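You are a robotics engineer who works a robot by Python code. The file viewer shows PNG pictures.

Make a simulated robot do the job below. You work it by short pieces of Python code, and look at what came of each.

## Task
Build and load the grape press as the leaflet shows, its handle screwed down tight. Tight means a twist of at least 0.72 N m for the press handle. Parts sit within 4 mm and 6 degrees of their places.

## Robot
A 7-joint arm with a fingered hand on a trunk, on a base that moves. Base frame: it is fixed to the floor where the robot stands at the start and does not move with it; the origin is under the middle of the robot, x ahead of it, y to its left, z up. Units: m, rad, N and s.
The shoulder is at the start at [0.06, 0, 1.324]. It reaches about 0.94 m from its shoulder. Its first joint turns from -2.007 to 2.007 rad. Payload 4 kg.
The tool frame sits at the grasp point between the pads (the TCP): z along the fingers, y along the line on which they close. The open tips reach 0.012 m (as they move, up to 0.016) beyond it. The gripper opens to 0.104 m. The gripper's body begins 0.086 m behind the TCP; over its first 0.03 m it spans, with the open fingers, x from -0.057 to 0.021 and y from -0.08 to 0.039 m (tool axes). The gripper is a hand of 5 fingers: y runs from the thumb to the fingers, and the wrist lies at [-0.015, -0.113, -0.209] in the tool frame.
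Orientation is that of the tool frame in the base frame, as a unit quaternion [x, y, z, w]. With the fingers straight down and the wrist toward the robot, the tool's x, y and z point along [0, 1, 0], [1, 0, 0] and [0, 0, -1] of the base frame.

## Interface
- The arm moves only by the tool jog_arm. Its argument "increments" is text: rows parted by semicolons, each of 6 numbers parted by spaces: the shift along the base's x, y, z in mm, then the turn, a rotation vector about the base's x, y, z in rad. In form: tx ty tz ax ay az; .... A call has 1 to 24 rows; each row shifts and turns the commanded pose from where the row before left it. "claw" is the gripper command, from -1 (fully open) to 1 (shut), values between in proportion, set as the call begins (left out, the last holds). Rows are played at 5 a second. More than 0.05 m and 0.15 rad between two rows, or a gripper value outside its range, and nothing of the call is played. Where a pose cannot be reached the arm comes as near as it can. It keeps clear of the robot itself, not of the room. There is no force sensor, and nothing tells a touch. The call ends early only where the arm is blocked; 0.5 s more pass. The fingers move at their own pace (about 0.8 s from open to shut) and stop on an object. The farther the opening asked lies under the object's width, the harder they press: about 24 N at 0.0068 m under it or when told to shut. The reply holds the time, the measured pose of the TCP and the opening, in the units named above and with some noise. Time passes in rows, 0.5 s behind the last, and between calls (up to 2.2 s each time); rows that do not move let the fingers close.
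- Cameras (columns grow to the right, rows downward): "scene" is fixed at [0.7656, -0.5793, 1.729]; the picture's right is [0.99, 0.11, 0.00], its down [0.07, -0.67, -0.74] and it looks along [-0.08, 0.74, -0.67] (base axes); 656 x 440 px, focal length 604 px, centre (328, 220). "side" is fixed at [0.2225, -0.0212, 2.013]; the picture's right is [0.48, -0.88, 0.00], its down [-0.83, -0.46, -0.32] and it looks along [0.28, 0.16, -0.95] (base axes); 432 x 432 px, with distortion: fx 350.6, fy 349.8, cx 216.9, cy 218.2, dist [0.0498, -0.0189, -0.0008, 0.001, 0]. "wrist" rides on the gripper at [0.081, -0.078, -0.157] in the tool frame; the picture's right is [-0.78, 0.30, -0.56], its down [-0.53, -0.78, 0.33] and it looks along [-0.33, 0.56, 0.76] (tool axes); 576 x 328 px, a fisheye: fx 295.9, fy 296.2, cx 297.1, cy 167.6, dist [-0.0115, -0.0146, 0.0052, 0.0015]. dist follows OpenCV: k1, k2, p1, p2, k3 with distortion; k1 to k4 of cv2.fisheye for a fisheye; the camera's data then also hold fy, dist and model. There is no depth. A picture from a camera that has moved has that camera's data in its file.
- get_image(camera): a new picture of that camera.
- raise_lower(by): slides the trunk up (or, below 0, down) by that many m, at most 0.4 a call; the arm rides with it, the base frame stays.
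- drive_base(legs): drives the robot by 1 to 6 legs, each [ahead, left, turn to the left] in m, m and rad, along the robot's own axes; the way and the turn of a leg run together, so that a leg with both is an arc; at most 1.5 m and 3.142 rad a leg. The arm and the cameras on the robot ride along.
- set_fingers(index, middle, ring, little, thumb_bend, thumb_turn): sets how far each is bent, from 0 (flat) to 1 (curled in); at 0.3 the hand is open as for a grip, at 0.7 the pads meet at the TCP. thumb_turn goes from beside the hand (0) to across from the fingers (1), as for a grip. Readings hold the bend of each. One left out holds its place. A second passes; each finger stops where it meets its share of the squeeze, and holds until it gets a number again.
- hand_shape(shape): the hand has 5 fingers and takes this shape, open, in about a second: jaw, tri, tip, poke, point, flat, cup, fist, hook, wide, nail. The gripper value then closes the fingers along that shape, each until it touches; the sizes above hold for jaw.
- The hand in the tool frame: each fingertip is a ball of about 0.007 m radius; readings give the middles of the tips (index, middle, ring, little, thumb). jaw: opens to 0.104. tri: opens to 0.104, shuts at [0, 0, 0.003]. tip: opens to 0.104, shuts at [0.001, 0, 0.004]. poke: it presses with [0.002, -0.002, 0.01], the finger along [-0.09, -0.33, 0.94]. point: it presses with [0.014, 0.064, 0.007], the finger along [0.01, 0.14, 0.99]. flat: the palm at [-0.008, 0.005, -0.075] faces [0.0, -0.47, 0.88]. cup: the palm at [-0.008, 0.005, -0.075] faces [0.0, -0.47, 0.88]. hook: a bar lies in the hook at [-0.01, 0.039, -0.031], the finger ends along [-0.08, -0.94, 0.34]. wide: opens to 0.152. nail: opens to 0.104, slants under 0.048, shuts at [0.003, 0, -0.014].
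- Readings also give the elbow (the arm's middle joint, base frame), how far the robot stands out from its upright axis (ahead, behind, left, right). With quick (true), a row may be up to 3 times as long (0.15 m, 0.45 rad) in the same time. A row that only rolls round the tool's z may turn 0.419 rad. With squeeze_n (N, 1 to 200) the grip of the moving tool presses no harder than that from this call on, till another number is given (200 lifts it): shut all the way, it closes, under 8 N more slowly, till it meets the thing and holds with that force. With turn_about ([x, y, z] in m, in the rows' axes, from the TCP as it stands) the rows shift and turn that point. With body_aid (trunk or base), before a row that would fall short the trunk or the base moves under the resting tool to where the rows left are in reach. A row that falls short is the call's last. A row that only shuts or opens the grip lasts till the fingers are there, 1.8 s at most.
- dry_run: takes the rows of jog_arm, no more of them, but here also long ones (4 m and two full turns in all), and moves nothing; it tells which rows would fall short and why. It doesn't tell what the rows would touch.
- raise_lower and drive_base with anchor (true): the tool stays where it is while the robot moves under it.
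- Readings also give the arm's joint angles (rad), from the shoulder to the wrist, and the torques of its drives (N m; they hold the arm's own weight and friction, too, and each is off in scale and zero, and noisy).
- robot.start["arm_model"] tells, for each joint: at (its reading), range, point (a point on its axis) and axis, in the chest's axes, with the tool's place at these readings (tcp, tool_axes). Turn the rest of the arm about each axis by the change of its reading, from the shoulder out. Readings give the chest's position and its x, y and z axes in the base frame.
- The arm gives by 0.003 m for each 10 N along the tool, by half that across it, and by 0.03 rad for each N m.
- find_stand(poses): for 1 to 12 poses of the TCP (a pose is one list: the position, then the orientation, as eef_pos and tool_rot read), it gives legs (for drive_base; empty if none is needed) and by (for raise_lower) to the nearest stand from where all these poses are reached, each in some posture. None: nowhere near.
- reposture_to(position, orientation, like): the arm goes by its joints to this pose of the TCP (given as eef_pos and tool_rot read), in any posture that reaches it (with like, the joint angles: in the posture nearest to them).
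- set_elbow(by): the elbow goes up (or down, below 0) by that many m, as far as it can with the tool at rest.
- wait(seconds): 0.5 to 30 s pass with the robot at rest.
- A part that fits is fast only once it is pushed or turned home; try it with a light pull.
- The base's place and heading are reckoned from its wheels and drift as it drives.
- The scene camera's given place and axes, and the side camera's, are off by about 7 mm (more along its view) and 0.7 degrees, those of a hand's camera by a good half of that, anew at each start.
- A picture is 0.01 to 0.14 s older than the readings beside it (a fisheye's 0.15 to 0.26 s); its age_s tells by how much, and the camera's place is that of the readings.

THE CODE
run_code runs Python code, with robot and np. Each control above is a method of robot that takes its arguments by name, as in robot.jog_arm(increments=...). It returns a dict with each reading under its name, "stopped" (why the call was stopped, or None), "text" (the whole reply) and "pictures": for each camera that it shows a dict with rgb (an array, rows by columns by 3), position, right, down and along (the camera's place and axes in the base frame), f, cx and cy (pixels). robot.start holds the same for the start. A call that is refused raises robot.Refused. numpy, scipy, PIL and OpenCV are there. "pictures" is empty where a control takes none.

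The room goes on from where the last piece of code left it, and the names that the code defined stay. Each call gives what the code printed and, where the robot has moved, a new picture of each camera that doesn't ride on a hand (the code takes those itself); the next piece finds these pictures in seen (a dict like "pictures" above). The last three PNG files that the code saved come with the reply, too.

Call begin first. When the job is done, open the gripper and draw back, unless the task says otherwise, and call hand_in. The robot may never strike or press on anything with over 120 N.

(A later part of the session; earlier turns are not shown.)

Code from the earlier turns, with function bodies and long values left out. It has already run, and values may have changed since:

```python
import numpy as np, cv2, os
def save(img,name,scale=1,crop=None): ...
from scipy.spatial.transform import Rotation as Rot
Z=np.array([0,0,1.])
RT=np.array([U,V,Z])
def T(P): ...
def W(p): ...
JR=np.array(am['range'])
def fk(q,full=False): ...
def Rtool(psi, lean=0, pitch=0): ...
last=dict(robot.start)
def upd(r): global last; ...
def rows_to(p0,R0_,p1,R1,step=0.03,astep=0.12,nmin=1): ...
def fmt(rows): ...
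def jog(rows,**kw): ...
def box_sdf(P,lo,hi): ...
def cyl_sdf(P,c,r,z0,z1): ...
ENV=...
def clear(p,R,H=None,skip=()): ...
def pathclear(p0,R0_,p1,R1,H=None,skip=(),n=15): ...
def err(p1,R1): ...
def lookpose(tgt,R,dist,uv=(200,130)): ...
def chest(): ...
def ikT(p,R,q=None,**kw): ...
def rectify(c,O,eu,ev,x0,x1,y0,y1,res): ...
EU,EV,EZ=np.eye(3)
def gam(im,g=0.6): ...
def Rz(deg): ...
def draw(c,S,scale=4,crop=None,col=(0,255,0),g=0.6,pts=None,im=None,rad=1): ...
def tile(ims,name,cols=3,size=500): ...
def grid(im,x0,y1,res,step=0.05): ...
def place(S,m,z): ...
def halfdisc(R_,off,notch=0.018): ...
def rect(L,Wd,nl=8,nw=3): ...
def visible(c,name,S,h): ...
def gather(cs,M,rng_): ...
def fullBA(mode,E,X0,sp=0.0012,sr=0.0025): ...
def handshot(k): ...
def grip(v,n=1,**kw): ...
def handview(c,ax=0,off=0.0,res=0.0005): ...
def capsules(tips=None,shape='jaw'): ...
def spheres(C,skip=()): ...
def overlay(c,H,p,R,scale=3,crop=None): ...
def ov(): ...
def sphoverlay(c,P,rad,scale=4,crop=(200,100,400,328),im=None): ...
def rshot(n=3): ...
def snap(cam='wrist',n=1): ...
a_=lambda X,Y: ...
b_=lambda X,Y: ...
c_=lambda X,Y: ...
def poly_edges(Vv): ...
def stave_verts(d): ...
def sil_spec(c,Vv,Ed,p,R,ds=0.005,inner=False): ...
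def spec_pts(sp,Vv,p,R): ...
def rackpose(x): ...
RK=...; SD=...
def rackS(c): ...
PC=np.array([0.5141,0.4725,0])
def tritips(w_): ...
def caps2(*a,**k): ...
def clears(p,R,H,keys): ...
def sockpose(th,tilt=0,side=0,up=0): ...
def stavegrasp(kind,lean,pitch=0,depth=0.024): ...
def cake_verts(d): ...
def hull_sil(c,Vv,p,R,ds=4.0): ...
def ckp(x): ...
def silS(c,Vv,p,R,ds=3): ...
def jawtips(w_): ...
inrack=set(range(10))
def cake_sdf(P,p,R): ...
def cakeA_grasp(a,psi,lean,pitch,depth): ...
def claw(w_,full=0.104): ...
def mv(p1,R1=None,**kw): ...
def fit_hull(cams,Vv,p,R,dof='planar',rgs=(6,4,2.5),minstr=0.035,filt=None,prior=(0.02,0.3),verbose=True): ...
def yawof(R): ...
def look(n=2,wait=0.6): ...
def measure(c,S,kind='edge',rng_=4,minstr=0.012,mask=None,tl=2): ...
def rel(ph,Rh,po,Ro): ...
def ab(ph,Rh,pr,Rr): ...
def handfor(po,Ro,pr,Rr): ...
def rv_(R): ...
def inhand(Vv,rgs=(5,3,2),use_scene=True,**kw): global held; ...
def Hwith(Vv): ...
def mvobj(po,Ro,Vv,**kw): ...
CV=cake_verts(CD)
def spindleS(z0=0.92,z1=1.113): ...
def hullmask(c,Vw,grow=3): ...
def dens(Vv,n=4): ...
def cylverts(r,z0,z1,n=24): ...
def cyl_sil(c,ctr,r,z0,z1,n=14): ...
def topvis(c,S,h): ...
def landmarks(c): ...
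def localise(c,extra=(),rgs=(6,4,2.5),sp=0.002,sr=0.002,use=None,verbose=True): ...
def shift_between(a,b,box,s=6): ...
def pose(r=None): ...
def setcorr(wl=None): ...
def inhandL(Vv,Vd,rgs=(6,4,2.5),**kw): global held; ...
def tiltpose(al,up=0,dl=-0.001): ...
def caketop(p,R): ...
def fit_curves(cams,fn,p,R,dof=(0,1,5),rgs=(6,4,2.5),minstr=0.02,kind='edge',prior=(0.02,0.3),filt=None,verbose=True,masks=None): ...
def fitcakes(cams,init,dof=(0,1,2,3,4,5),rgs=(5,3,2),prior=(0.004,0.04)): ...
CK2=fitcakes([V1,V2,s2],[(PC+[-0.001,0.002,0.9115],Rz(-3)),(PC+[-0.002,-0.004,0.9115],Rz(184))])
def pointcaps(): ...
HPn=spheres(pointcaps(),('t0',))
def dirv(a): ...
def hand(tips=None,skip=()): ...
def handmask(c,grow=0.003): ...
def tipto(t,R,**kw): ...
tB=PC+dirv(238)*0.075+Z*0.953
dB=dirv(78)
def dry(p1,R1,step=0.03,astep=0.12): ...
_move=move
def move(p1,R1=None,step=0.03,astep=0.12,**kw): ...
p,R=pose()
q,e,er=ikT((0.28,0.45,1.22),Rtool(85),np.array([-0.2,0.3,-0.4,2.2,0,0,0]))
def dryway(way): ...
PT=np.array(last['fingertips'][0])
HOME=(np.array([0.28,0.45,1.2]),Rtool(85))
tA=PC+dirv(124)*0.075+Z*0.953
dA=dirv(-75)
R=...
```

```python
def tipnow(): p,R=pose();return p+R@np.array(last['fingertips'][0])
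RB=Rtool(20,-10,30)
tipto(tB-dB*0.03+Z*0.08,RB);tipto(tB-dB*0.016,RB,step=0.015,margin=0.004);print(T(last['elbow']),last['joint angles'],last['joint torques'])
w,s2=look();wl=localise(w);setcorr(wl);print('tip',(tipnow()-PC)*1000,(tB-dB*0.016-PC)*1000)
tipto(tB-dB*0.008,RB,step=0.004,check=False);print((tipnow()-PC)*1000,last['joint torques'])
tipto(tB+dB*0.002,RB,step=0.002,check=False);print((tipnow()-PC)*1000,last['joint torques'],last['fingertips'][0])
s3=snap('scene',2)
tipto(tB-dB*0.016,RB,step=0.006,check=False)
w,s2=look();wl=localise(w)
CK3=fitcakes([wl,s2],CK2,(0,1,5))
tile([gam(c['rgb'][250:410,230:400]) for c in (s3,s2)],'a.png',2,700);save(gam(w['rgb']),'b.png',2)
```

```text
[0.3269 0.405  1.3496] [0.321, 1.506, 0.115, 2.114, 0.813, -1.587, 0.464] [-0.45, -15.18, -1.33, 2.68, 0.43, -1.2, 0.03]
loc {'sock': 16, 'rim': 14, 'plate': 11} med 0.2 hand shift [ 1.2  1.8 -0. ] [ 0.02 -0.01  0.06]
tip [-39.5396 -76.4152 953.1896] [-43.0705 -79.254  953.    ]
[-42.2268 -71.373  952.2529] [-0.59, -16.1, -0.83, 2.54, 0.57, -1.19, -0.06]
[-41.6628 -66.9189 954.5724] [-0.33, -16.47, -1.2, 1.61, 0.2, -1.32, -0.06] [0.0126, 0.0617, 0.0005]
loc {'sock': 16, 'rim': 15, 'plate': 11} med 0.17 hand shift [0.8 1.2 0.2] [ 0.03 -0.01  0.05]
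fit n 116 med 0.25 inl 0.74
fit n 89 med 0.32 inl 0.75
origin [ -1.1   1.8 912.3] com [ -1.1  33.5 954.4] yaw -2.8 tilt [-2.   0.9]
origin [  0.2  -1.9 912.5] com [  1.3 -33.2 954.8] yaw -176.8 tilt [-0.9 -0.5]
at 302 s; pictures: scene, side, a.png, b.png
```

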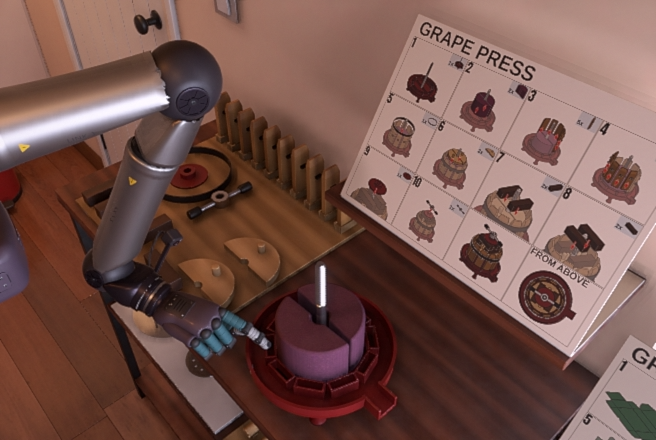

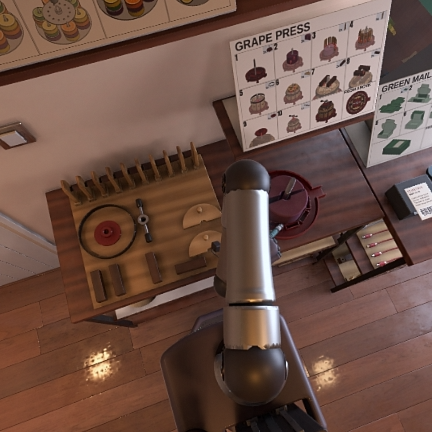

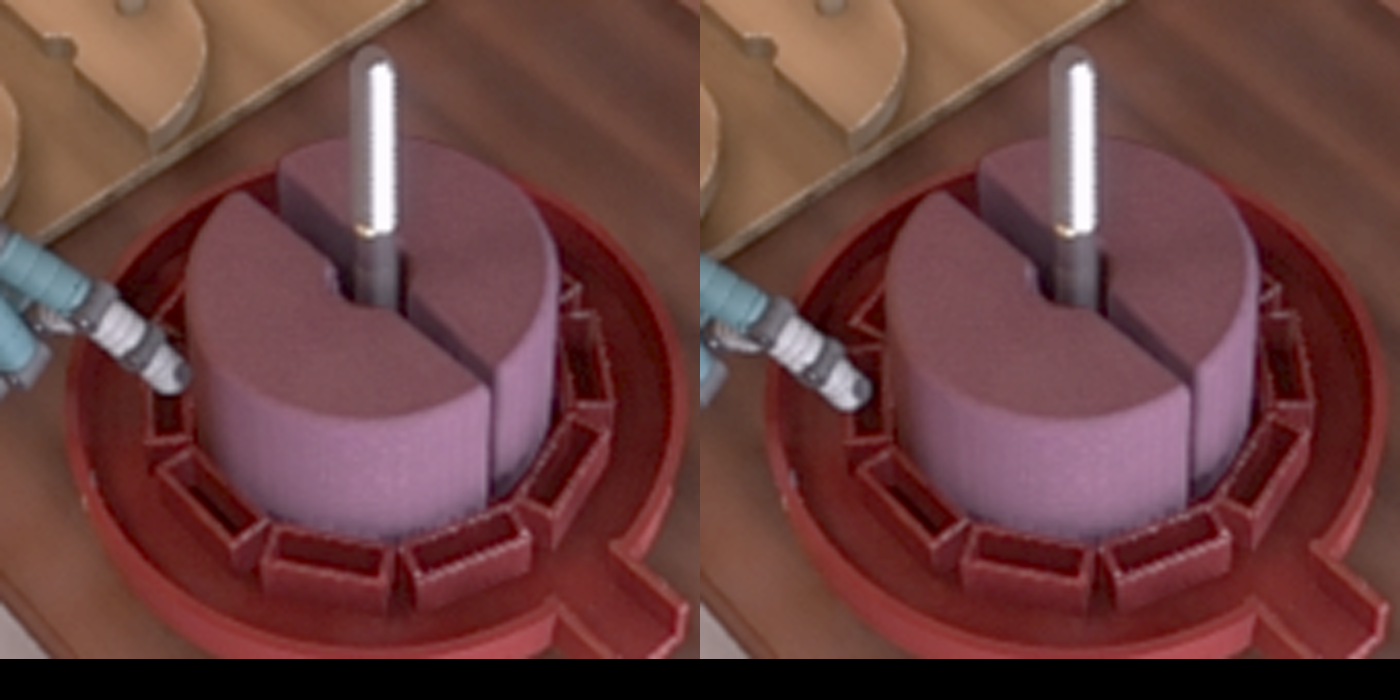

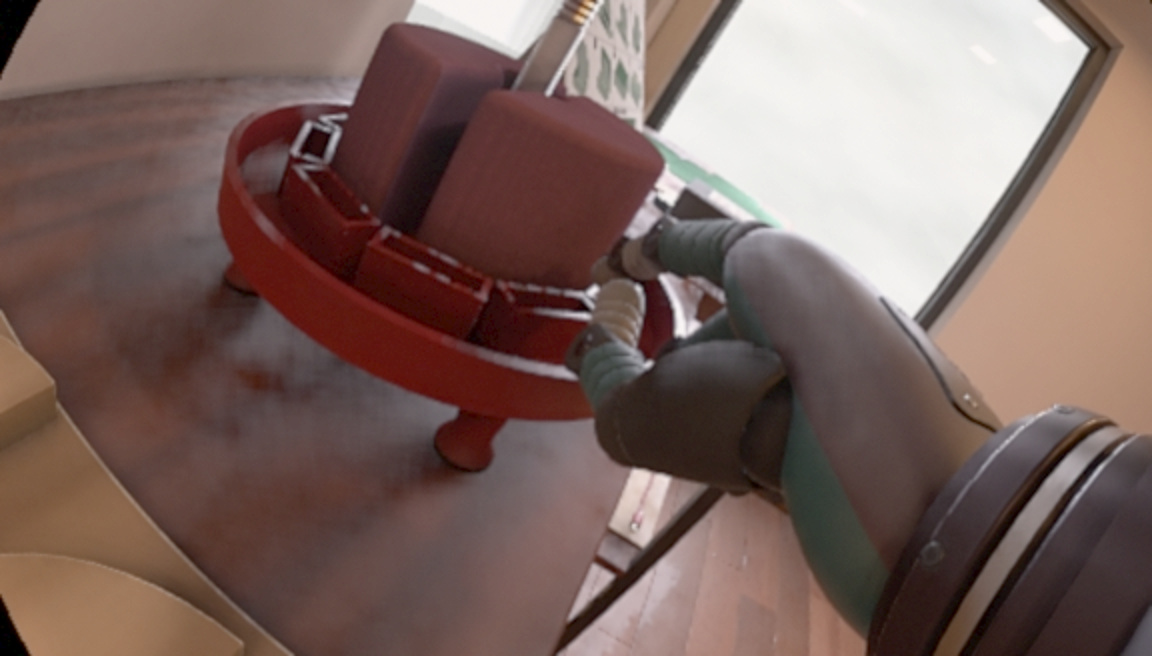

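```python
def nudge(d,R1=None,step=0.002,**kw):
    p,R=pose();return jog(rows_to(p,R,p+np.array(d),R if R1 is None else R1,step),**kw)
tipto(tB+[-0.003,-0.006,0],RB,step=0.004,check=False)
ims=[]
for i in range(5):
    nudge(dirv(88)*0.003);t=(tipnow()-PC)*1000;print(t.round(1),np.hypot(t[0],t[1]).round(1),last['joint torques'],last['fingertips'][0]);ims.append(gam(snap('scene',2)['rgb'][250:410,230:400]))
    if np.hypot(t[0],t[1])<74.5: break
tipto(tB-dB*0.02,RB,step=0.006,check=False)
w,s2=look();wl=localise(w);ims.append(gam(s2['rgb'][250:410,230:400]))
CK3=fitcakes([wl,s2],[(np.r_[p_[:2],0.912],Rz(yawof(R_))) for p_,R_ in CK3],(0,1,5))
tile(ims,'a.png',3,500)
```

```text
[-43.4 -67.4 954.5] 80.1 [-0.51, -16.16, -0.83, 2.85, 0.55, -1.2, -0.06] [0.014, 0.0629, -0.0002]
[-42.5 -64.7 953.2] 77.4 [-0.62, -16.3, -0.83, 2.39, 0.52, -1.2, -0.06] [0.014, 0.0629, -0.0002]
[-43.5 -62.5 953.4] 76.2 [-0.56, -16.68, -0.88, 1.72, 0.17, -1.4, -0.03] [0.0132, 0.0619, 0.0004]
[-44.1 -60.6 952.7] 74.9 [-0.22, -16.49, -1.4, 1.81, 0.21, -1.44, -0.01] [0.0147, 0.0614, 0.0003]
[-43.8 -58.3 952.9] 72.9 [-0.4, -17.24, -1.16, 1.17, 0.28, -1.44, -0.05] [0.0125, 0.0616, -0.0001]
loc {'sock': 17, 'rim': 16, 'plate': 12} med 0.22 hand shift [2.8 1.3 0.7] [ 0.01 -0.02  0.03]
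fit n 123 med 0.27 inl 0.73
fit n 85 med 0.18 inl 0.76
origin [ -2.7   2.6 912. ] com [ -1.1  33.5 954.5] yaw -3.0 tilt [0. 0.]
origin [  0.3   2.6 912. ] com [  1.2 -28.4 954.5] yaw -178.2 tilt [0. 0.]
at 309 s; pictures: scene, side, a.png
```

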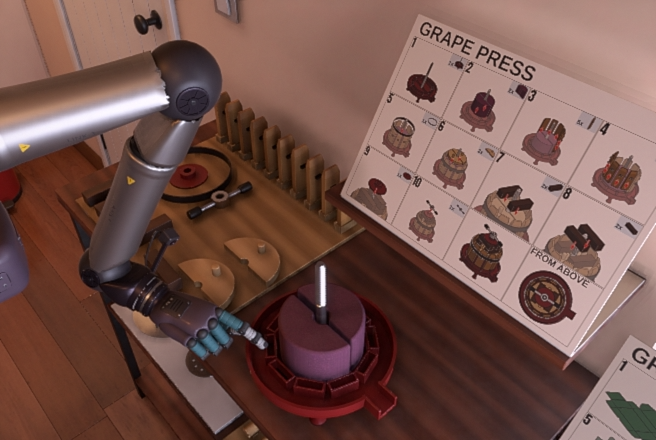

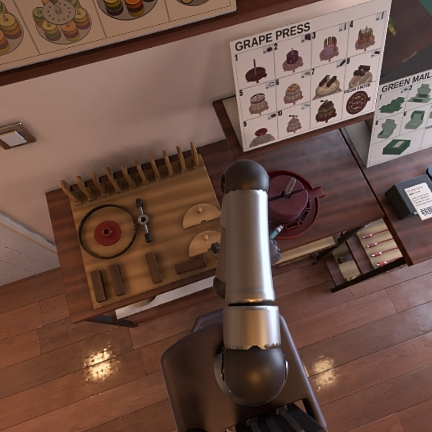

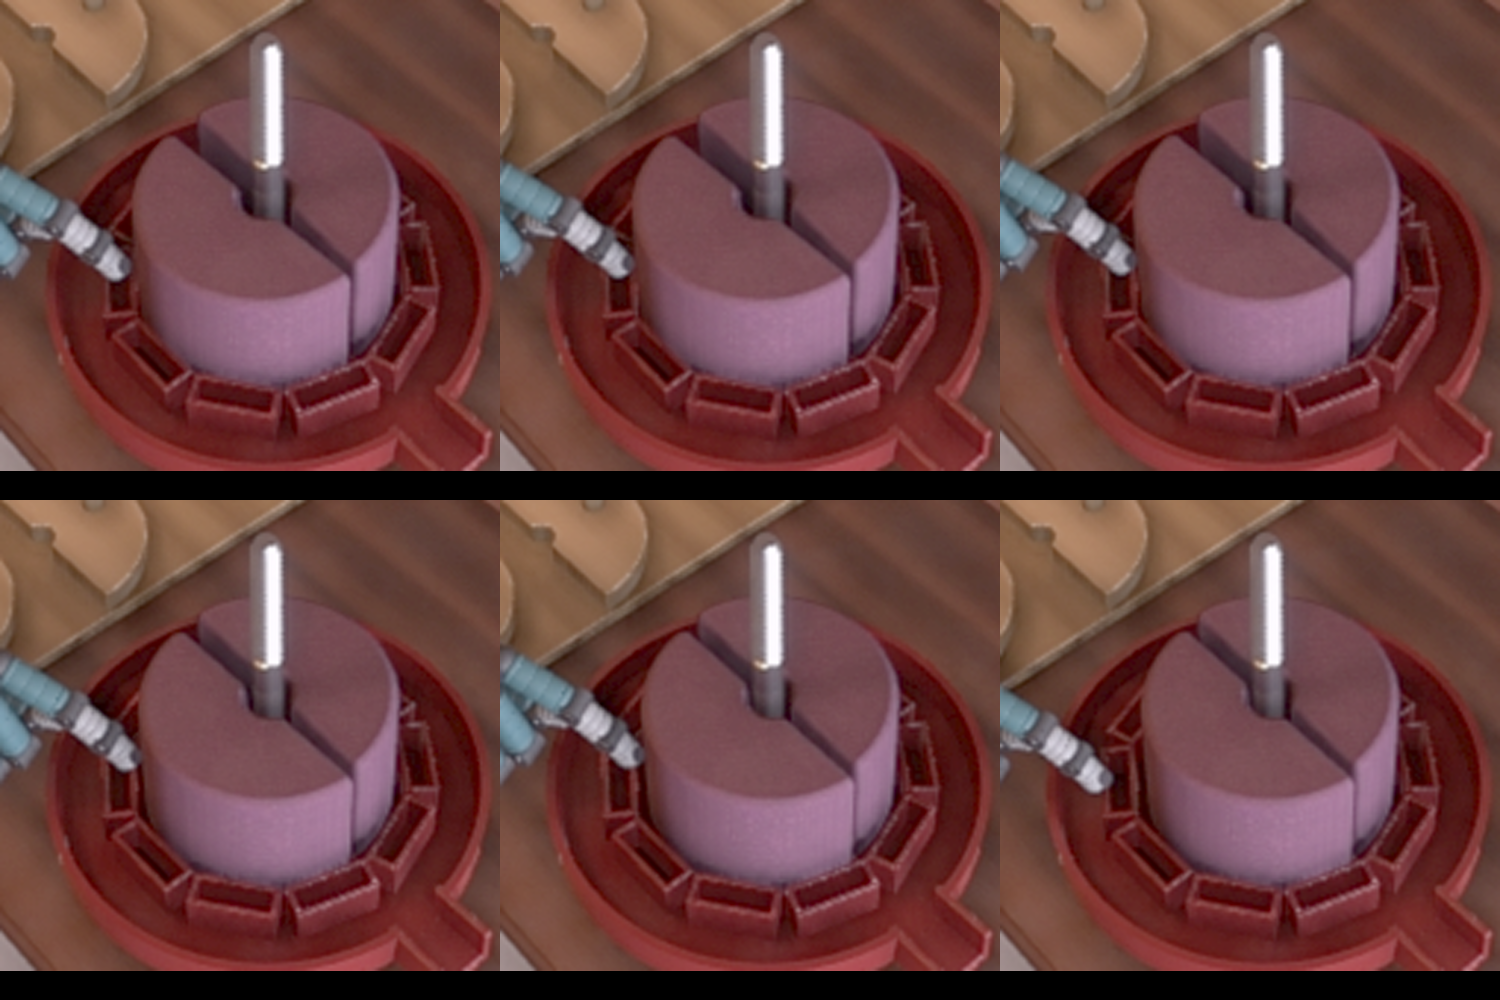

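```python
RA=Rtool(-20,10,30);dA=dirv(-68);tA=PC+dirv(124)*0.076+Z*0.953
tipto(tB-dB*0.03+Z*0.08+[-0.03,0,0],RB);setcorr()
tipto(tA-dA*0.02+Z*0.08+[-0.03,0,0],RA);tipto(tA-dA*0.014,RA,step=0.015,margin=0.004);print(T(last['elbow']),last['joint angles'],last['joint torques'])
w,s2=look();wl=localise(w);setcorr(wl)
CK3=fitcakes([wl,s2],CK3,(0,1,5))
tipto(tA-dA*0.006,RA,step=0.004,check=False)
for i in range(5):
    nudge(dA*0.002);t=(tipnow()-PC)*1000;print(t.round(1),np.hypot(t[0],t[1]).round(1),last['joint torques'],last['fingertips'][0])
    if np.hypot(t[0],t[1])<76: break
w,s2=look();wl=localise(w);CK3=fitcakes([wl,s2],CK3,(0,1,5))
save(draw(s2,np.vstack([silS(s2,CV,*r_) for r_ in CK3]),6),'a.png');save(draw(wl,np.vstack([silS(wl,CV,*r_) for r_ in CK3]+[l[0] for l in landmarks(wl)]),2.5,(0,0,576,328)),'b.png')
```

```text
Traceback (most recent call last):
  File "code60", line 17, in tipto
    def tipto(t,R,**kw): return mv(np.array(t)-R@np.array(last['fingertips'][0]),R,**kw)
                                ~~^^^^^^^^^^^^^^^^^^^^^^^^^^^^^^^^^^^^^^^^^^^^^^^^^^^^^^
  File "code34", line 21, in mv
    kw.setdefault('H',hand());kw.setdefault('margin',0.008);return move(p1,R1,**kw)
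                                                                   ~~~~^^^^^^^^^^^^
  File "code62", line 12, in move
    return _move(p1,R1,step,astep,**kw)
  File "code8", line 51, in move
    if d<min(margin,d0-0.001): raise RuntimeError(f'too near {k} {d:.3f}')
                               ^^^^^^^^^^^^^^^^^^^^^^^^^^^^^^^^^^^^^^^^^^^
RuntimeError: too near rack -0.000
at 312 s; pictures: scene, side
```

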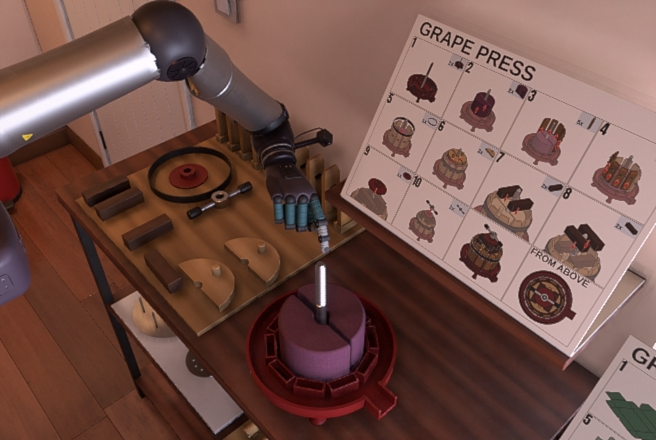

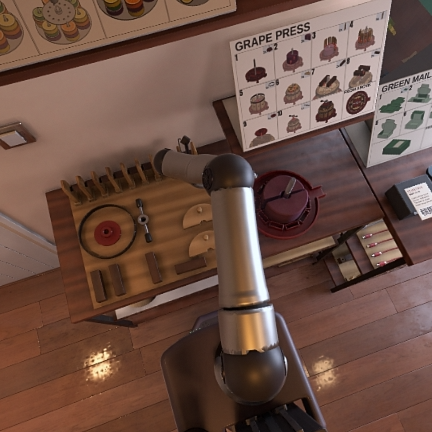

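```python
c=[]
for psi in (-25,-20,-15,-10):
    for ln in (-10,-5,0,5,10):
        for pt in (18,22,26,30):
            R=Rtool(psi,ln,pt);c.append((min(clear(tA-dA*0.014-R@PT,R,HPn)[0]-0.005,clear(tA-R@PT,R,HPn)[0]),psi,ln,pt))
c.sort(reverse=True);print(c[:3]);RA=Rtool(*c[0][1:])
tipto(tA-dA*0.016+Z*0.06+[-0.02,0,0],RA);tipto(tA-dA*0.014,RA,step=0.015,margin=0.004);print(T(last['elbow']),last['joint angles'],last['joint torques'])
w,s2=look();wl=localise(w);setcorr(wl)
CK3=fitcakes([wl,s2],CK3,(0,1,5))
tipto(tA-dA*0.006,RA,step=0.004,check=False)
for i in range(5):
    nudge(dA*0.002);t=(tipnow()-PC)*1000;print(t.round(1),np.hypot(t[0],t[1]).round(1),last['joint torques'],last['fingertips'][0])
    if np.hypot(t[0],t[1])<76: break
w,s2=look();wl=localise(w);CK3=fitcakes([wl,s2],CK3,(0,1,5))
save(draw(s2,np.vstack([silS(s2,CV,*r_) for r_ in CK3]),6),'a.png');save(draw(wl,np.vstack([silS(wl,CV,*r_) for r_ in CK3]+[l[0] for l in landmarks(wl)]),2.5,(0,0,576,328)),'b.png')
```

```text
[(np.float64(0.007810023196714637), -15, 10, 30), (np.float64(0.007553368210207238), -25, 5, 26), (np.float64(0.007391471724977401), -25, -5, 30)]
[0.2985 0.412  1.3321] [0.225, 1.534, 0.394, 1.114, 1.676, -1.628, -0.627] [-0.39, -21.79, 0.13, -2.95, -0.4, -1.12, 0.03]
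loc {'sock': 13, 'rim': 14} med 0.28 hand shift [ 1.   1.7 -0.1] [-0.01 -0.01  0.03]
fit n 51 med 0.07 inl 0.96
fit n 70 med 0.19 inl 0.84
origin [ -2.6   2.4 912. ] com [ -1.   33.3 954.5] yaw -3.0 tilt [0. 0.]
origin [  1.8   1.6 912. ] com [  2.  -29.4 954.5] yaw -179.7 tilt [0. 0.]
[-44.6  69.5 952.6] 82.6 [0.5, -20.62, -0.29, -1.96, -0.06, -1.26, 0.06] [0.0145, 0.0619, -0.0005]
[-45.1  67.3 952.3] 81.0 [1.16, -21.09, -0.3, -2.09, 0.0, -1.4, 0.02] [0.0145, 0.0619, -0.0005]
[-44.8  65.5 953.2] 79.3 [1.14, -21.69, -0.32, -2.05, -0.09, -1.49, 0.08] [0.0133, 0.0619, -0.0008]
[-42.6  63.5 953.9] 76.5 [1.36, -21.66, -0.29, -2.21, -0.11, -1.59, 0.03] [0.0141, 0.0621, -0.0003]
[-41.   63.1 953.8] 75.3 [2.32, -20.98, -1.14, -1.77, 0.08, -1.61, 0.09] [0.0143, 0.0632, -0.0001]
loc {'sock': 15, 'rim': 13} med 0.26 hand shift [-0.3 -0.5  0. ] [-0.01 -0.   -0.01]
fit n 54 med 0.08 inl 0.96
fit n 75 med 0.23 inl 0.81
origin [  2.   -2.1 912. ] com [  2.3  28.9 954.5] yaw -0.5 tilt [0. 0.]
origin [  2.    1.4 912. ] com [  2.2 -29.6 954.5] yaw -179.6 tilt [0. 0.]
at 321 s; pictures: scene, side, a.png, b.png
```

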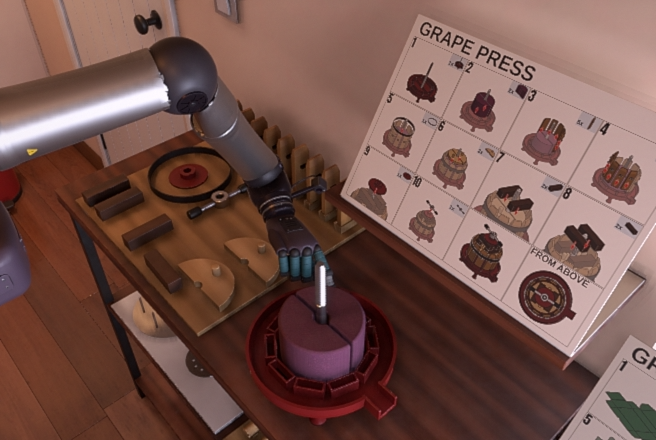

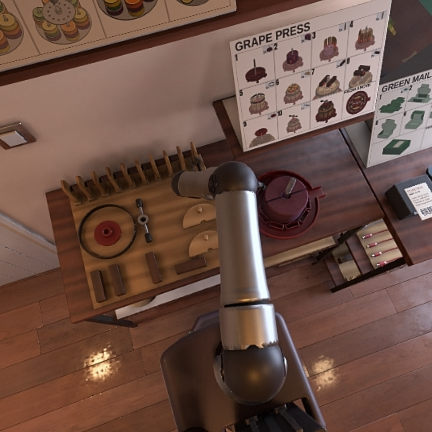

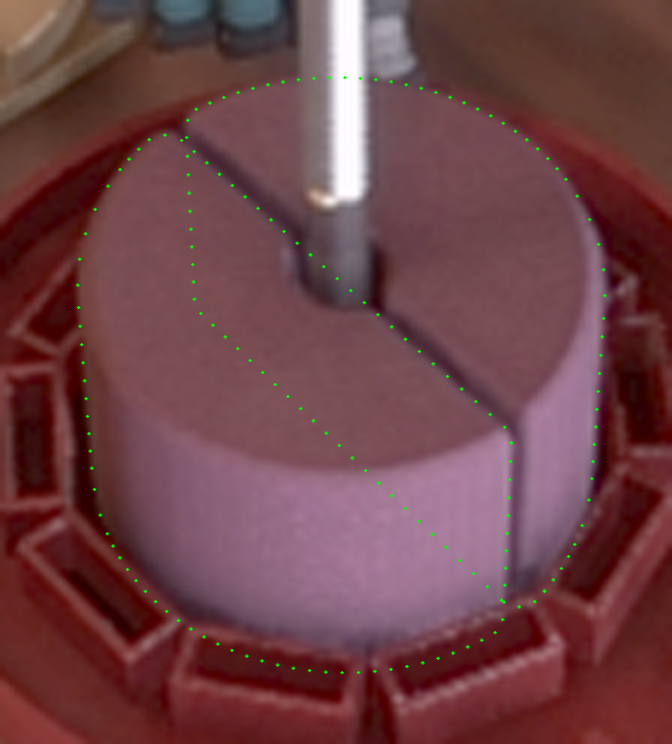

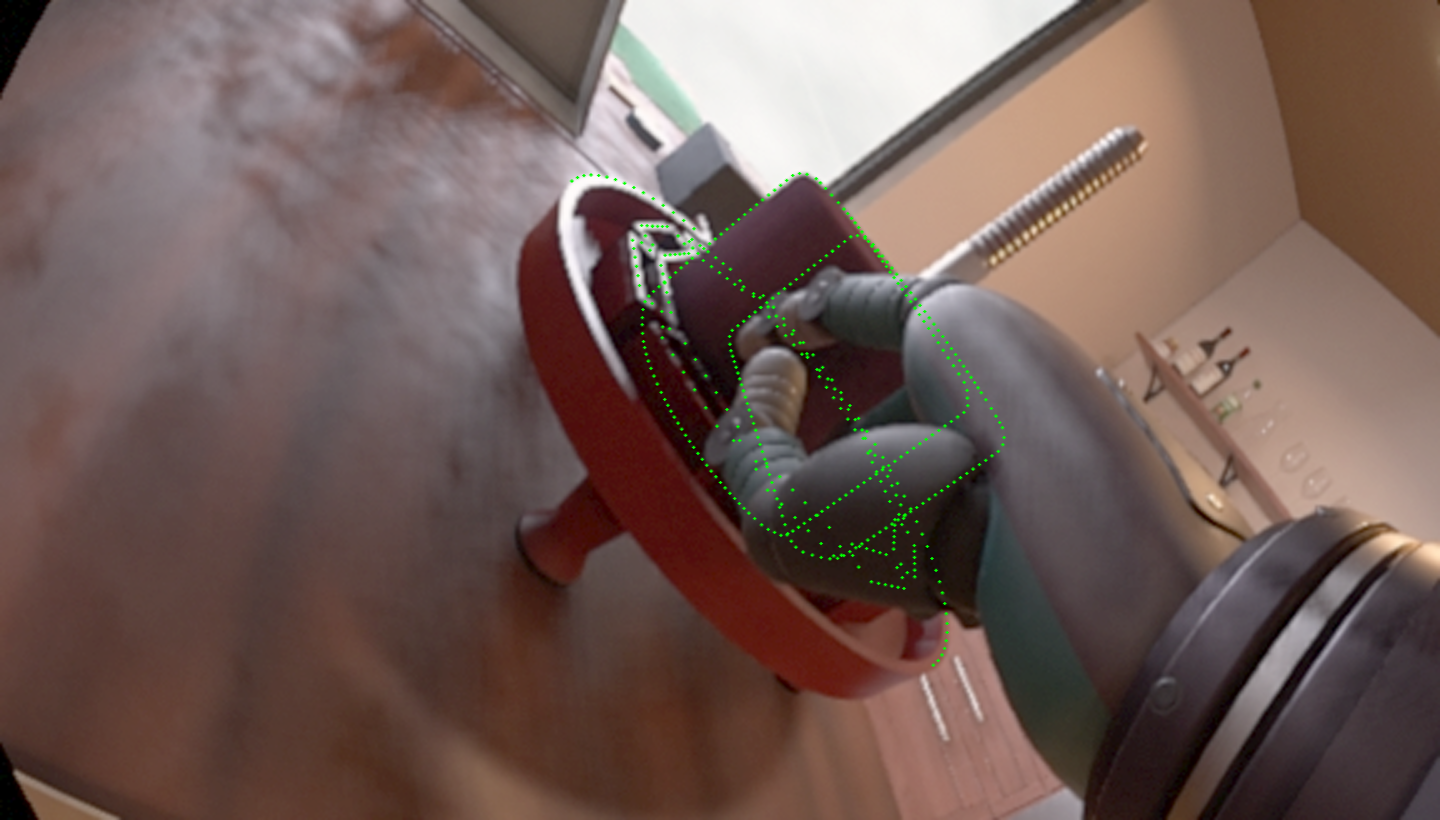

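```python
nudge(-dA*0.012,step=0.006);tipto(tA-dA*0.016+Z*0.07+[-0.02,0,0],RA,margin=0.004);setcorr()
mv((0.36,0.45,1.16),Rtool(20,0,10));upd(robot.hand_shape(shape='jaw'))
def survey_press(z=0.99,views=((35,10,-5,0.36),(100,5,-5,0.34)),n=3):
    o=[]
    for psi,ln,pt,dist in views:
        R=Rtool(psi,ln,pt);mv(lookpose(PC+Z*z,R,dist,(210,150)),R);w,s2=look(n);o.append(localise(w))
    print(last['joint angles']);return o+[s2]
VV=survey_press()
CK3=fitcakes(VV,CK3,(0,1,2,5));fitcakes(VV[:2],CK3,(0,1,5))
tile([draw(c,np.vstack([silS(c,CV,*r_) for r_ in CK3]),5) for c in VV]+[grid(gam(rectify(VV[1],Z*0.9955,EU,EV,0.41,0.62,0.37,0.58,0.0003)),0.41,0.58,0.0003)],'a.png',2,700)
```

```text
loc {'sock': 47, 'rim': 43, 'plate': 18, 'shelf': 30} med 0.14 hand shift [-0.9 -0.6  0.4] [ 0.04  0.06 -0.02]
Traceback (most recent call last):
  File "code69", line 9, in <module>
    VV=survey_press()
  File "code69", line 7, in survey_press
    R=Rtool(psi,ln,pt);mv(lookpose(PC+Z*z,R,dist,(210,150)),R);w,s2=look(n);o.append(localise(w))
                       ~~^^^^^^^^^^^^^^^^^^^^^^^^^^^^^^^^^^^^^
  File "code34", line 21, in mv
    kw.setdefault('H',hand());kw.setdefault('margin',0.008);return move(p1,R1,**kw)
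                                                                   ~~~~^^^^^^^^^^^^
  File "code62", line 11, in move
    if not ok: raise RuntimeError('dry run: '+t)
               ^^^^^^^^^^^^^^^^^^^^^^^^^^^^^^^^^
RuntimeError: dry run: would fall short: row 9, 10 (row 9: joint 7 at its end (1 is at the shoulder); short by 0.01 m and 0.105 rad; another posture of the arm reaches the last pose; with body_aid the robot looks for a place from which the rows are in reach)
at 329 s; pictures: scene, side
```

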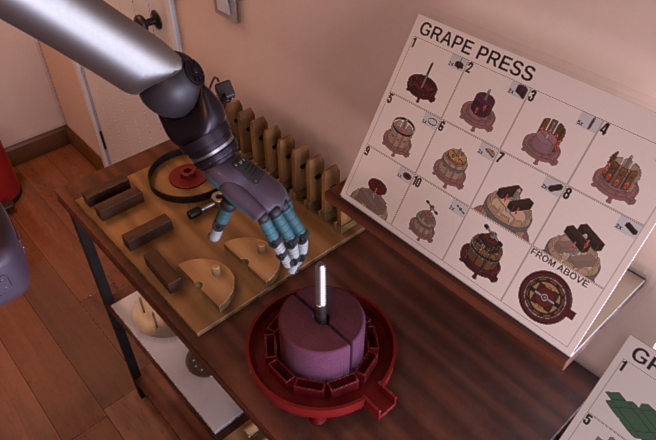

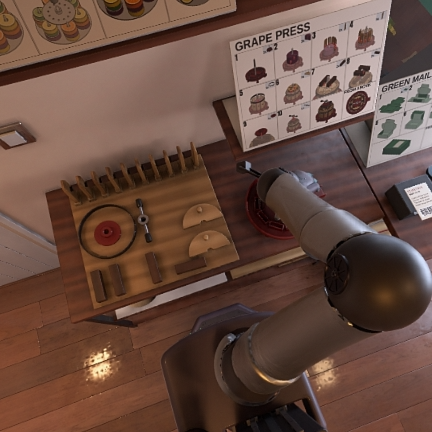

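```python
print(last['joint angles'],T(last['elbow']))
def fkT(q,full=False):
    cp,cR=chest();p,R,ps,ax=fk(np.array(q),True)
    return (cp+cR@p,cR@R,cp+ps@cR.T) if full else (cp+cR@p,cR@R)
def armclear(q,H,skip=()):
    p,R,ps=fkT(q,True);t=np.linspace(0,1,10)[:,None]
    A_=np.vstack([np.c_[ps[1]+(ps[3]-ps[1])*t,np.full(10,0.065)],np.c_[ps[3]+(ps[5]-ps[3])*t,0.06-0.015*t]])
    d1=clear(p,R,H,skip);d2=clear(np.zeros(3),np.eye(3),A_,skip)
    P=H[:,:3]@R.T+p;cp=chest()[0];d3=((cyl_sdf(P,cp[:2]+[0,0.0],0.15,0.3,1.42)-H[:,3]).min(),'body')
    return min(d1,d2,d3,key=lambda a:a[0])
def sols(p,R,H=None):
    H=hand() if H is None else H;o=[]
    for j3 in (-1.0,-0.6,-0.25,0.1,0.5):
        for seed in ([0,1,j3,1.7,-0.8,-0.7,0.8],[0,1,j3,1.7,0.8,0.7,0.8],[0,1,j3,1.7,0.8,-0.7,0.0]):
            q=np.array(seed,float);cp,cR=chest();pc,Rc=cR.T@(np.array(p)-cp),cR.T@R;idx=[0,1,3,4,5,6]
            for it in range(40):
                pp,RR,ps,ax=fk(q,True);e=np.r_[pc-pp,0.3*Rot.from_matrix(Rc@RR.T).as_rotvec()]
                if np.abs(e).max()<1e-5: break
                J=np.vstack([np.cross(ax,pp-ps).T,0.3*ax.T])[:,idx];dq=J.T@np.linalg.solve(J@J.T+2e-5*np.eye(6),e);dq*=min(1,0.4/np.abs(dq).max());q[idx]+=dq;q=np.clip(q,JR[:,0],JR[:,1])
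            if np.abs(e).max()>1e-4: continue
            mg=np.minimum(q-JR[:,0],JR[:,1]-q);ez=fkT(q,True)[2][3][2]
            cost=np.sum(np.maximum(0,0.7-mg)**2*np.array([3,1,1,1,4,2,4]))+0.1*q[4]**2+0.1*(q[6]-0.5)**2+3*max(0,0.45-abs(q[5]))**2+4*max(0,1.42-ez)+0.2*(q[2]+0.4)**2
            if not any(np.abs(q-x[1]).max()<0.01 for x in o): o.append((cost,q))
    return sorted(o,key=lambda a:a[0])
def goj(p,R,like=None,H=None,margin=0.03,hop=0.6,skip=(),dryonly=False,finish=True):
    H=hand() if H is None else H;qc=np.array(last['joint angles']);p=np.array(p,float)
    cand=[(c+0.03*np.abs(q-qc).sum(),q) for c,q in sols(p,R,H)] if like is None else [(0,ikT(p,R,np.array(like,float),qref=np.array(like,float))[0])]
    cand.sort(key=lambda a:a[0]);d0=min(armclear(qc,H,skip)[0],margin);why=[]
    for c,q in cand[:4]:
        de=min(armclear(q,H,skip)[0],d0)
        d=min((armclear(qc+(q-qc)*t,H,skip) for t in np.linspace(0,1,25)),key=lambda a:a[0])
        if d[0]>=de-0.002 and d[0]>0.008: break
        why.append((round(c,2),q.round(2),d))
    else: raise RuntimeError(f'no joint path {why}')
    if dryonly: return q,c,d
    n=int(np.ceil(np.abs(q-qc).max()/hop))
    for t in np.linspace(0,1,n+1)[1:]:
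        qt=qc+(q-qc)*t;pt,Rt=fkT(qt)
        r=upd(robot.reposture_to(position=[float(x) for x in W(pt)],orientation=[float(x) for x in Rot.from_matrix(RT.T@Rt).as_quat()],like=[float(x) for x in qt]))
        dev=np.abs(np.array(r['joint angles'])-qt).max()
        if r.get('stopped') or dev>0.5: raise RuntimeError(f'reposture off {dev} {qt} '+r['text'])
    print('goj',np.round(last['joint angles'],2),'dev',round(dev,2),'clear',round(d[0],3),d[1],'err',err(p,R)[0].round(1))
    return q
R=Rtool(100,5,-5);p=lookpose(PC+Z*0.99,R,0.34,(210,150))
for c,q in sols(p,R)[:5]: print(round(c,2),q.round(2))
for c,q in sols(*HOME)[:5]: print(round(c,2),q.round(2))
print(goj(*HOME,dryonly=True))
```

```text
[1.11, 0.424, 0.717, 2.138, 1.806, -0.674, -1.614] [0.3464 0.1372 1.6416]
0.37 [ 0.27  0.87 -1.    1.78 -1.65 -1.14  1.01]
0.4 [ 0.53  0.68 -0.6   1.78 -1.89 -0.89  1.07]
0.49 [ 0.8   0.61 -0.25  1.78 -2.1  -0.73  1.17]
0.63 [ 1.37  0.65  0.5   1.78  0.39  0.5  -1.53]
0.65 [ 1.07  0.6   0.1   1.78  0.8   0.6  -1.82]
0.78 [ 0.01  0.11 -0.25  2.3   0.91  0.15 -1.01]
0.79 [-0.33  0.13 -0.6   2.3   1.07  0.19 -1.16]
0.79 [ 0.34  0.11  0.1   2.3   0.7   0.12 -0.83]
0.81 [-0.69  0.19 -1.    2.3   1.25  0.27 -1.31]
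0.82 [ 0.72  0.12  0.5   2.3   0.32  0.1  -0.46]
(array([ 0.0051,  0.1129, -0.25  ,  2.2979,  0.9072,  0.1506, -1.0143]), np.float64(0.9245263518328474), (np.float64(0.036012376264514395), 'spindle'))
at 329 s; pictures: none, as the robot has not moved
```

```python
w,s2=look(3,0);Va=localise(w)
p,R=pose();mv(p+[-0.03,0,0.05],R)
t0=last['time'];goj(*HOME);print(last['time']-t0)
R=Rtool(100,5,-5);p=lookpose(PC+Z*0.99,R,0.34,(210,150));goj(p+[0,-0.01,0.07],R);mv(p,R)
w,s2=look(3);Vb=localise(w);VV=[Va,Vb,s2]
CK3=fitcakes(VV,CK3,(0,1,2,5));fitcakes(VV[:2],CK3,(0,1,5))
tile([draw(c,np.vstack([silS(c,CV,*r_) for r_ in CK3]),5) for c in VV]+[grid(gam(rectify(VV[1],Z*0.9955,EU,EV,0.41,0.62,0.37,0.58,0.0003)),0.41,0.58,0.0003)],'a.png',2,700)
```

```text
loc {'sock': 47, 'rim': 42, 'plate': 18, 'shelf': 30} med 0.16 hand shift [-0.9 -0.5  0.5] [ 0.05  0.06 -0.01]
goj [ 0.03  0.11 -0.22  2.3   0.86  0.15 -0.96] dev 0.05 clear 0.088 spindle err [ 2.9 -1.2  1.1]
4.0
goj [ 1.09  0.45  0.1   1.76  0.67  0.75 -1.67] dev 0.01 clear 0.075 spindle err [-2.   0.6 -0.3]
loc {'sock': 47, 'rim': 48, 'plate': 31, 'block': 3, 'shelf': 13} med 0.13 hand shift [ 1.2 -1.7  1.4] [-0.04  0.02 -0.02]
fit n 150 med 0.17 inl 0.95
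fit n 112 med 0.22 inl 0.88
origin [  2.1  -1.3 911.7] com [  2.   29.7 954.2] yaw 0.1 tilt [0. 0.]
origin [  1.9   1.2 912.4] com [  2.1 -29.8 954.9] yaw -179.7 tilt [0. 0.]
fit n 118 med 0.17 inl 0.94
fit n 80 med 0.23 inl 0.89
origin [  2.2  -1.2 911.7] com [  2.   29.8 954.2] yaw 0.2 tilt [0. 0.]
origin [  1.8   1.1 912.4] com [  1.9 -29.9 954.9] yaw -179.8 tilt [0. 0.]
at 344 s; pictures: scene, side, a.png
```

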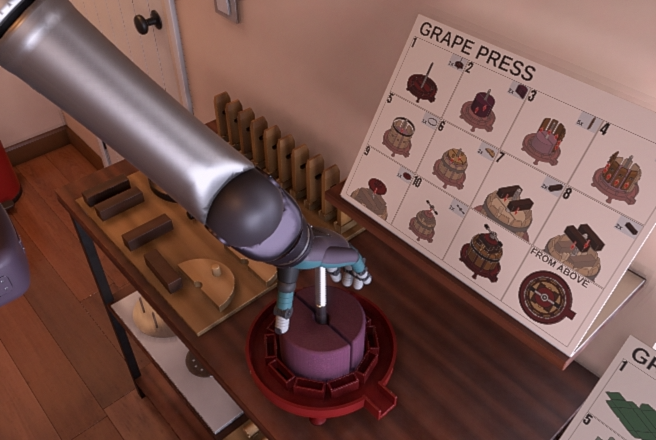

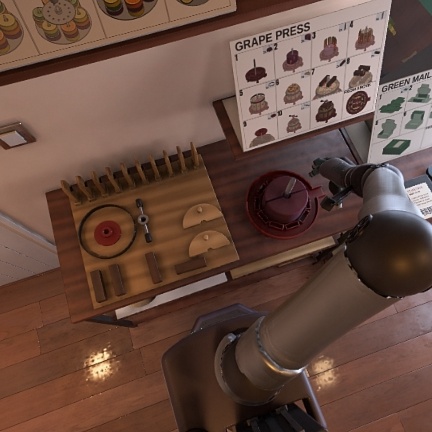

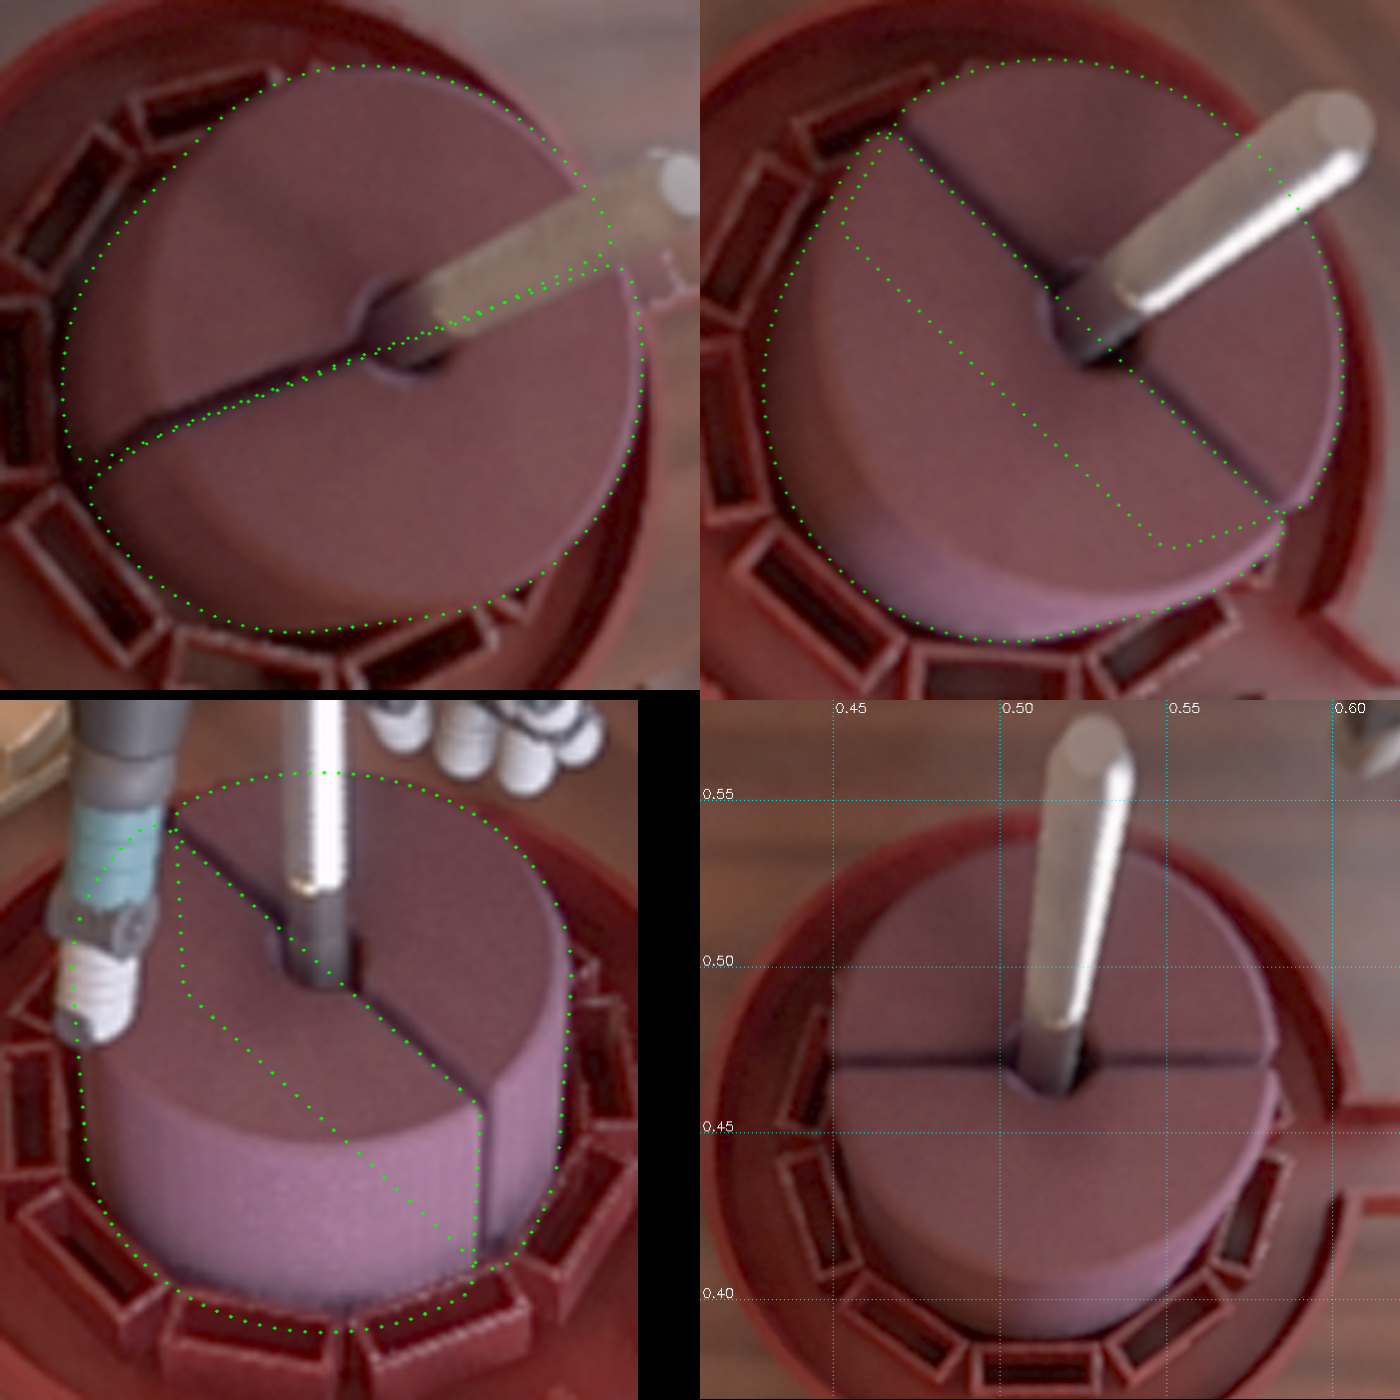

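```python
ZF=0.912
placed={}
SVv=stave_verts(SD);SVd=dens(SVv,6)
def stave_sdf(P,p,R):
    Q=(P-p)@R;d=box_sdf(Q,(-0.006,-0.0195,0),(0.006,0.0195,0.126))
    d=np.maximum(d,np.maximum((Q[:,0]-0.006)*0.92+(Q[:,2]-0.113)*0.39,(np.abs(Q[:,1])-0.0195)*0.97+(Q[:,2]-0.113)*0.23))
    return np.minimum(d,box_sdf(Q,(0.006,-0.007,0.081),(0.013,0.007,0.087)))
ENV['staves']=lambda P:np.min([stave_sdf(P,*v) for v in placed.values()],0) if placed else np.ones(len(P))
ENV['rack']=lambda P:np.min([stave_sdf(P,*rackpose(RK[i])) for i in inrack]+[box_sdf(P,(-0.15,0.708,0.86),(0.305,0.757,0.889))],0)
ENV['cakeA']=lambda P:cyl_sdf(P,PC+[0.002,0,0],0.069,0.9,0.9975)
def evalsock(th,kind,lean,pitch,tilt,depth=0.024,side=0):
    g,G=stavegrasp(kind,lean,pitch,depth);cl=[]
    for up,ww in ((0.06,0.012),(0.027,0.012),(0.012,0.012),(0.0,0.012),(0,0.022),(0.03,0.022)):
        p,R=sockpose(th,tilt,side,up);cl.append(clears(p+R@g,R@G,hand(tritips(ww)),['shelf','leaflet','spindle','staves','cakeA']))
    return {k:min(c[k] for c in cl) for k in cl[0]}
for th in (162,126,90,54,18):
    for o in ([(-18,0,0)] if th in(162,18,54) else [(-16,0,4),(-16,5,4),(-20,5,4),(-24,8,4),(-16,8,3),(-15,4,5)]):
        print(th,o,evalsock(th,'A',*o))
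    placed[th]=sockpose(th)
for th in (198,234,270,306,342):
    for o in [(10,0,0),(20,0,0),(30,0,0)]: print(th,o,evalsock(th,'B',*o))
    placed[th]=sockpose(th)
placed.clear()
for i,kind,lean in [(9,'A',-18),(0,'B',15)]:
    g,G=stavegrasp(kind,lean);p,R=rackpose(RK[i])
    print([clears(p+R@g,R@G,hand(tritips(ww)),['rack','wall','switch']) for ww in (0.022,0.026,0.03)])
```

```text
162 (-18, 0, 0) {'shelf': 13.9, 'leaflet': 19.3, 'spindle': 19.7, 'staves': 954.0, 'cakeA': 9.3}
126 (-16, 0, 4) {'shelf': 0.1, 'leaflet': 5.4, 'spindle': 8.3, 'staves': 19.0, 'cakeA': 7.8}
126 (-16, 5, 4) {'shelf': 6.3, 'leaflet': 11.6, 'spindle': 2.9, 'staves': 19.1, 'cakeA': 6.3}
126 (-20, 5, 4) {'shelf': 3.0, 'leaflet': 8.5, 'spindle': 10.1, 'staves': 19.3, 'cakeA': 6.3}
126 (-24, 8, 4) {'shelf': 3.6, 'leaflet': 10.3, 'spindle': 15.2, 'staves': 19.7, 'cakeA': 5.5}
126 (-16, 8, 3) {'shelf': 7.6, 'leaflet': 12.9, 'spindle': 1.4, 'staves': 20.3, 'cakeA': 5.8}
126 (-15, 4, 5) {'shelf': 8.4, 'leaflet': 13.7, 'spindle': 1.2, 'staves': 18.1, 'cakeA': 6.1}
90 (-16, 0, 4) {'shelf': -2.6, 'leaflet': 7.8, 'spindle': 8.3, 'staves': 19.0, 'cakeA': 7.8}
90 (-16, 5, 4) {'shelf': 1.5, 'leaflet': 10.7, 'spindle': 2.9, 'staves': 19.1, 'cakeA': 6.3}
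90 (-20, 5, 4) {'shelf': 1.3, 'leaflet': 11.3, 'spindle': 10.1, 'staves': 19.3, 'cakeA': 6.3}
90 (-24, 8, 4) {'shelf': 3.8, 'leaflet': 13.8, 'spindle': 15.2, 'staves': 19.7, 'cakeA': 5.5}
90 (-16, 8, 3) {'shelf': 1.5, 'leaflet': 10.1, 'spindle': 1.4, 'staves': 20.3, 'cakeA': 5.8}
90 (-15, 4, 5) {'shelf': 3.2, 'leaflet': 12.1, 'spindle': 1.2, 'staves': 18.1, 'cakeA': 6.1}
54 (-18, 0, 0) {'shelf': 17.9, 'leaflet': 25.1, 'spindle': 19.7, 'staves': 20.9, 'cakeA': 9.3}
18 (-18, 0, 0) {'shelf': 75.8, 'leaflet': 81.8, 'spindle': 19.7, 'staves': 20.9, 'cakeA': 9.3}
198 (10, 0, 0) {'shelf': 93.6, 'leaflet': 92.0, 'spindle': 21.1, 'staves': 14.6, 'cakeA': 8.2}
198 (20, 0, 0) {'shelf': 74.4, 'leaflet': 85.5, 'spindle': 21.4, 'staves': 14.7, 'cakeA': 6.9}
198 (30, 0, 0) {'shelf': 62.9, 'leaflet': 84.2, 'spindle': 23.0, 'staves': 14.5, 'cakeA': 5.7}
234 (10, 0, 0) {'shelf': 138.2, 'leaflet': 144.1, 'spindle': 21.1, 'staves': 14.6, 'cakeA': 8.2}
234 (20, 0, 0) {'shelf': 134.0, 'leaflet': 140.0, 'spindle': 21.4, 'staves': 14.7, 'cakeA': 6.9}
234 (30, 0, 0) {'shelf': 128.3, 'leaflet': 133.6, 'spindle': 23.0, 'staves': 14.5, 'cakeA': 5.7}
270 (10, 0, 0) {'shelf': 151.2, 'leaflet': 157.0, 'spindle': 21.1, 'staves': 14.6, 'cakeA': 8.2}
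270 (20, 0, 0) {'shelf': 151.3, 'leaflet': 157.0, 'spindle': 21.4, 'staves': 14.7, 'cakeA': 6.9}
270 (30, 0, 0) {'shelf': 151.3, 'leaflet': 157.2, 'spindle': 23.0, 'staves': 14.5, 'cakeA': 5.7}
306 (10, 0, 0) {'shelf': 142.3, 'leaflet': 148.1, 'spindle': 21.1, 'staves': 14.6, 'cakeA': 8.2}
306 (20, 0, 0) {'shelf': 146.8, 'leaflet': 152.6, 'spindle': 21.4, 'staves': 14.7, 'cakeA': 6.9}
306 (30, 0, 0) {'shelf': 151.2, 'leaflet': 157.1, 'spindle': 23.0, 'staves': 14.5, 'cakeA': 5.7}
342 (10, 0, 0) {'shelf': 100.4, 'leaflet': 105.7, 'spindle': 21.1, 'staves': 12.9, 'cakeA': 8.2}
342 (20, 0, 0) {'shelf': 111.6, 'leaflet': 116.9, 'spindle': 21.4, 'staves': 13.3, 'cakeA': 6.9}
342 (30, 0, 0) {'shelf': 123.4, 'leaflet': 128.7, 'spindle': 23.0, 'staves': 14.0, 'cakeA': 5.7}
[{'rack': 4.0, 'wall': 17.9, 'switch': 239.0}, {'rack': 6.0, 'wall': 17.9, 'switch': 239.0}, {'rack': 6.2, 'wall': 17.9, 'switch': 239.0}]
[{'rack': 4.0, 'wall': 30.8, 'switch': 13.7}, {'rack': 3.4, 'wall': 30.8, 'switch': 13.7}, {'rack': 1.7, 'wall': 30.8, 'switch': 13.7}]
at 344 s; pictures: none, as the robot has not moved
```

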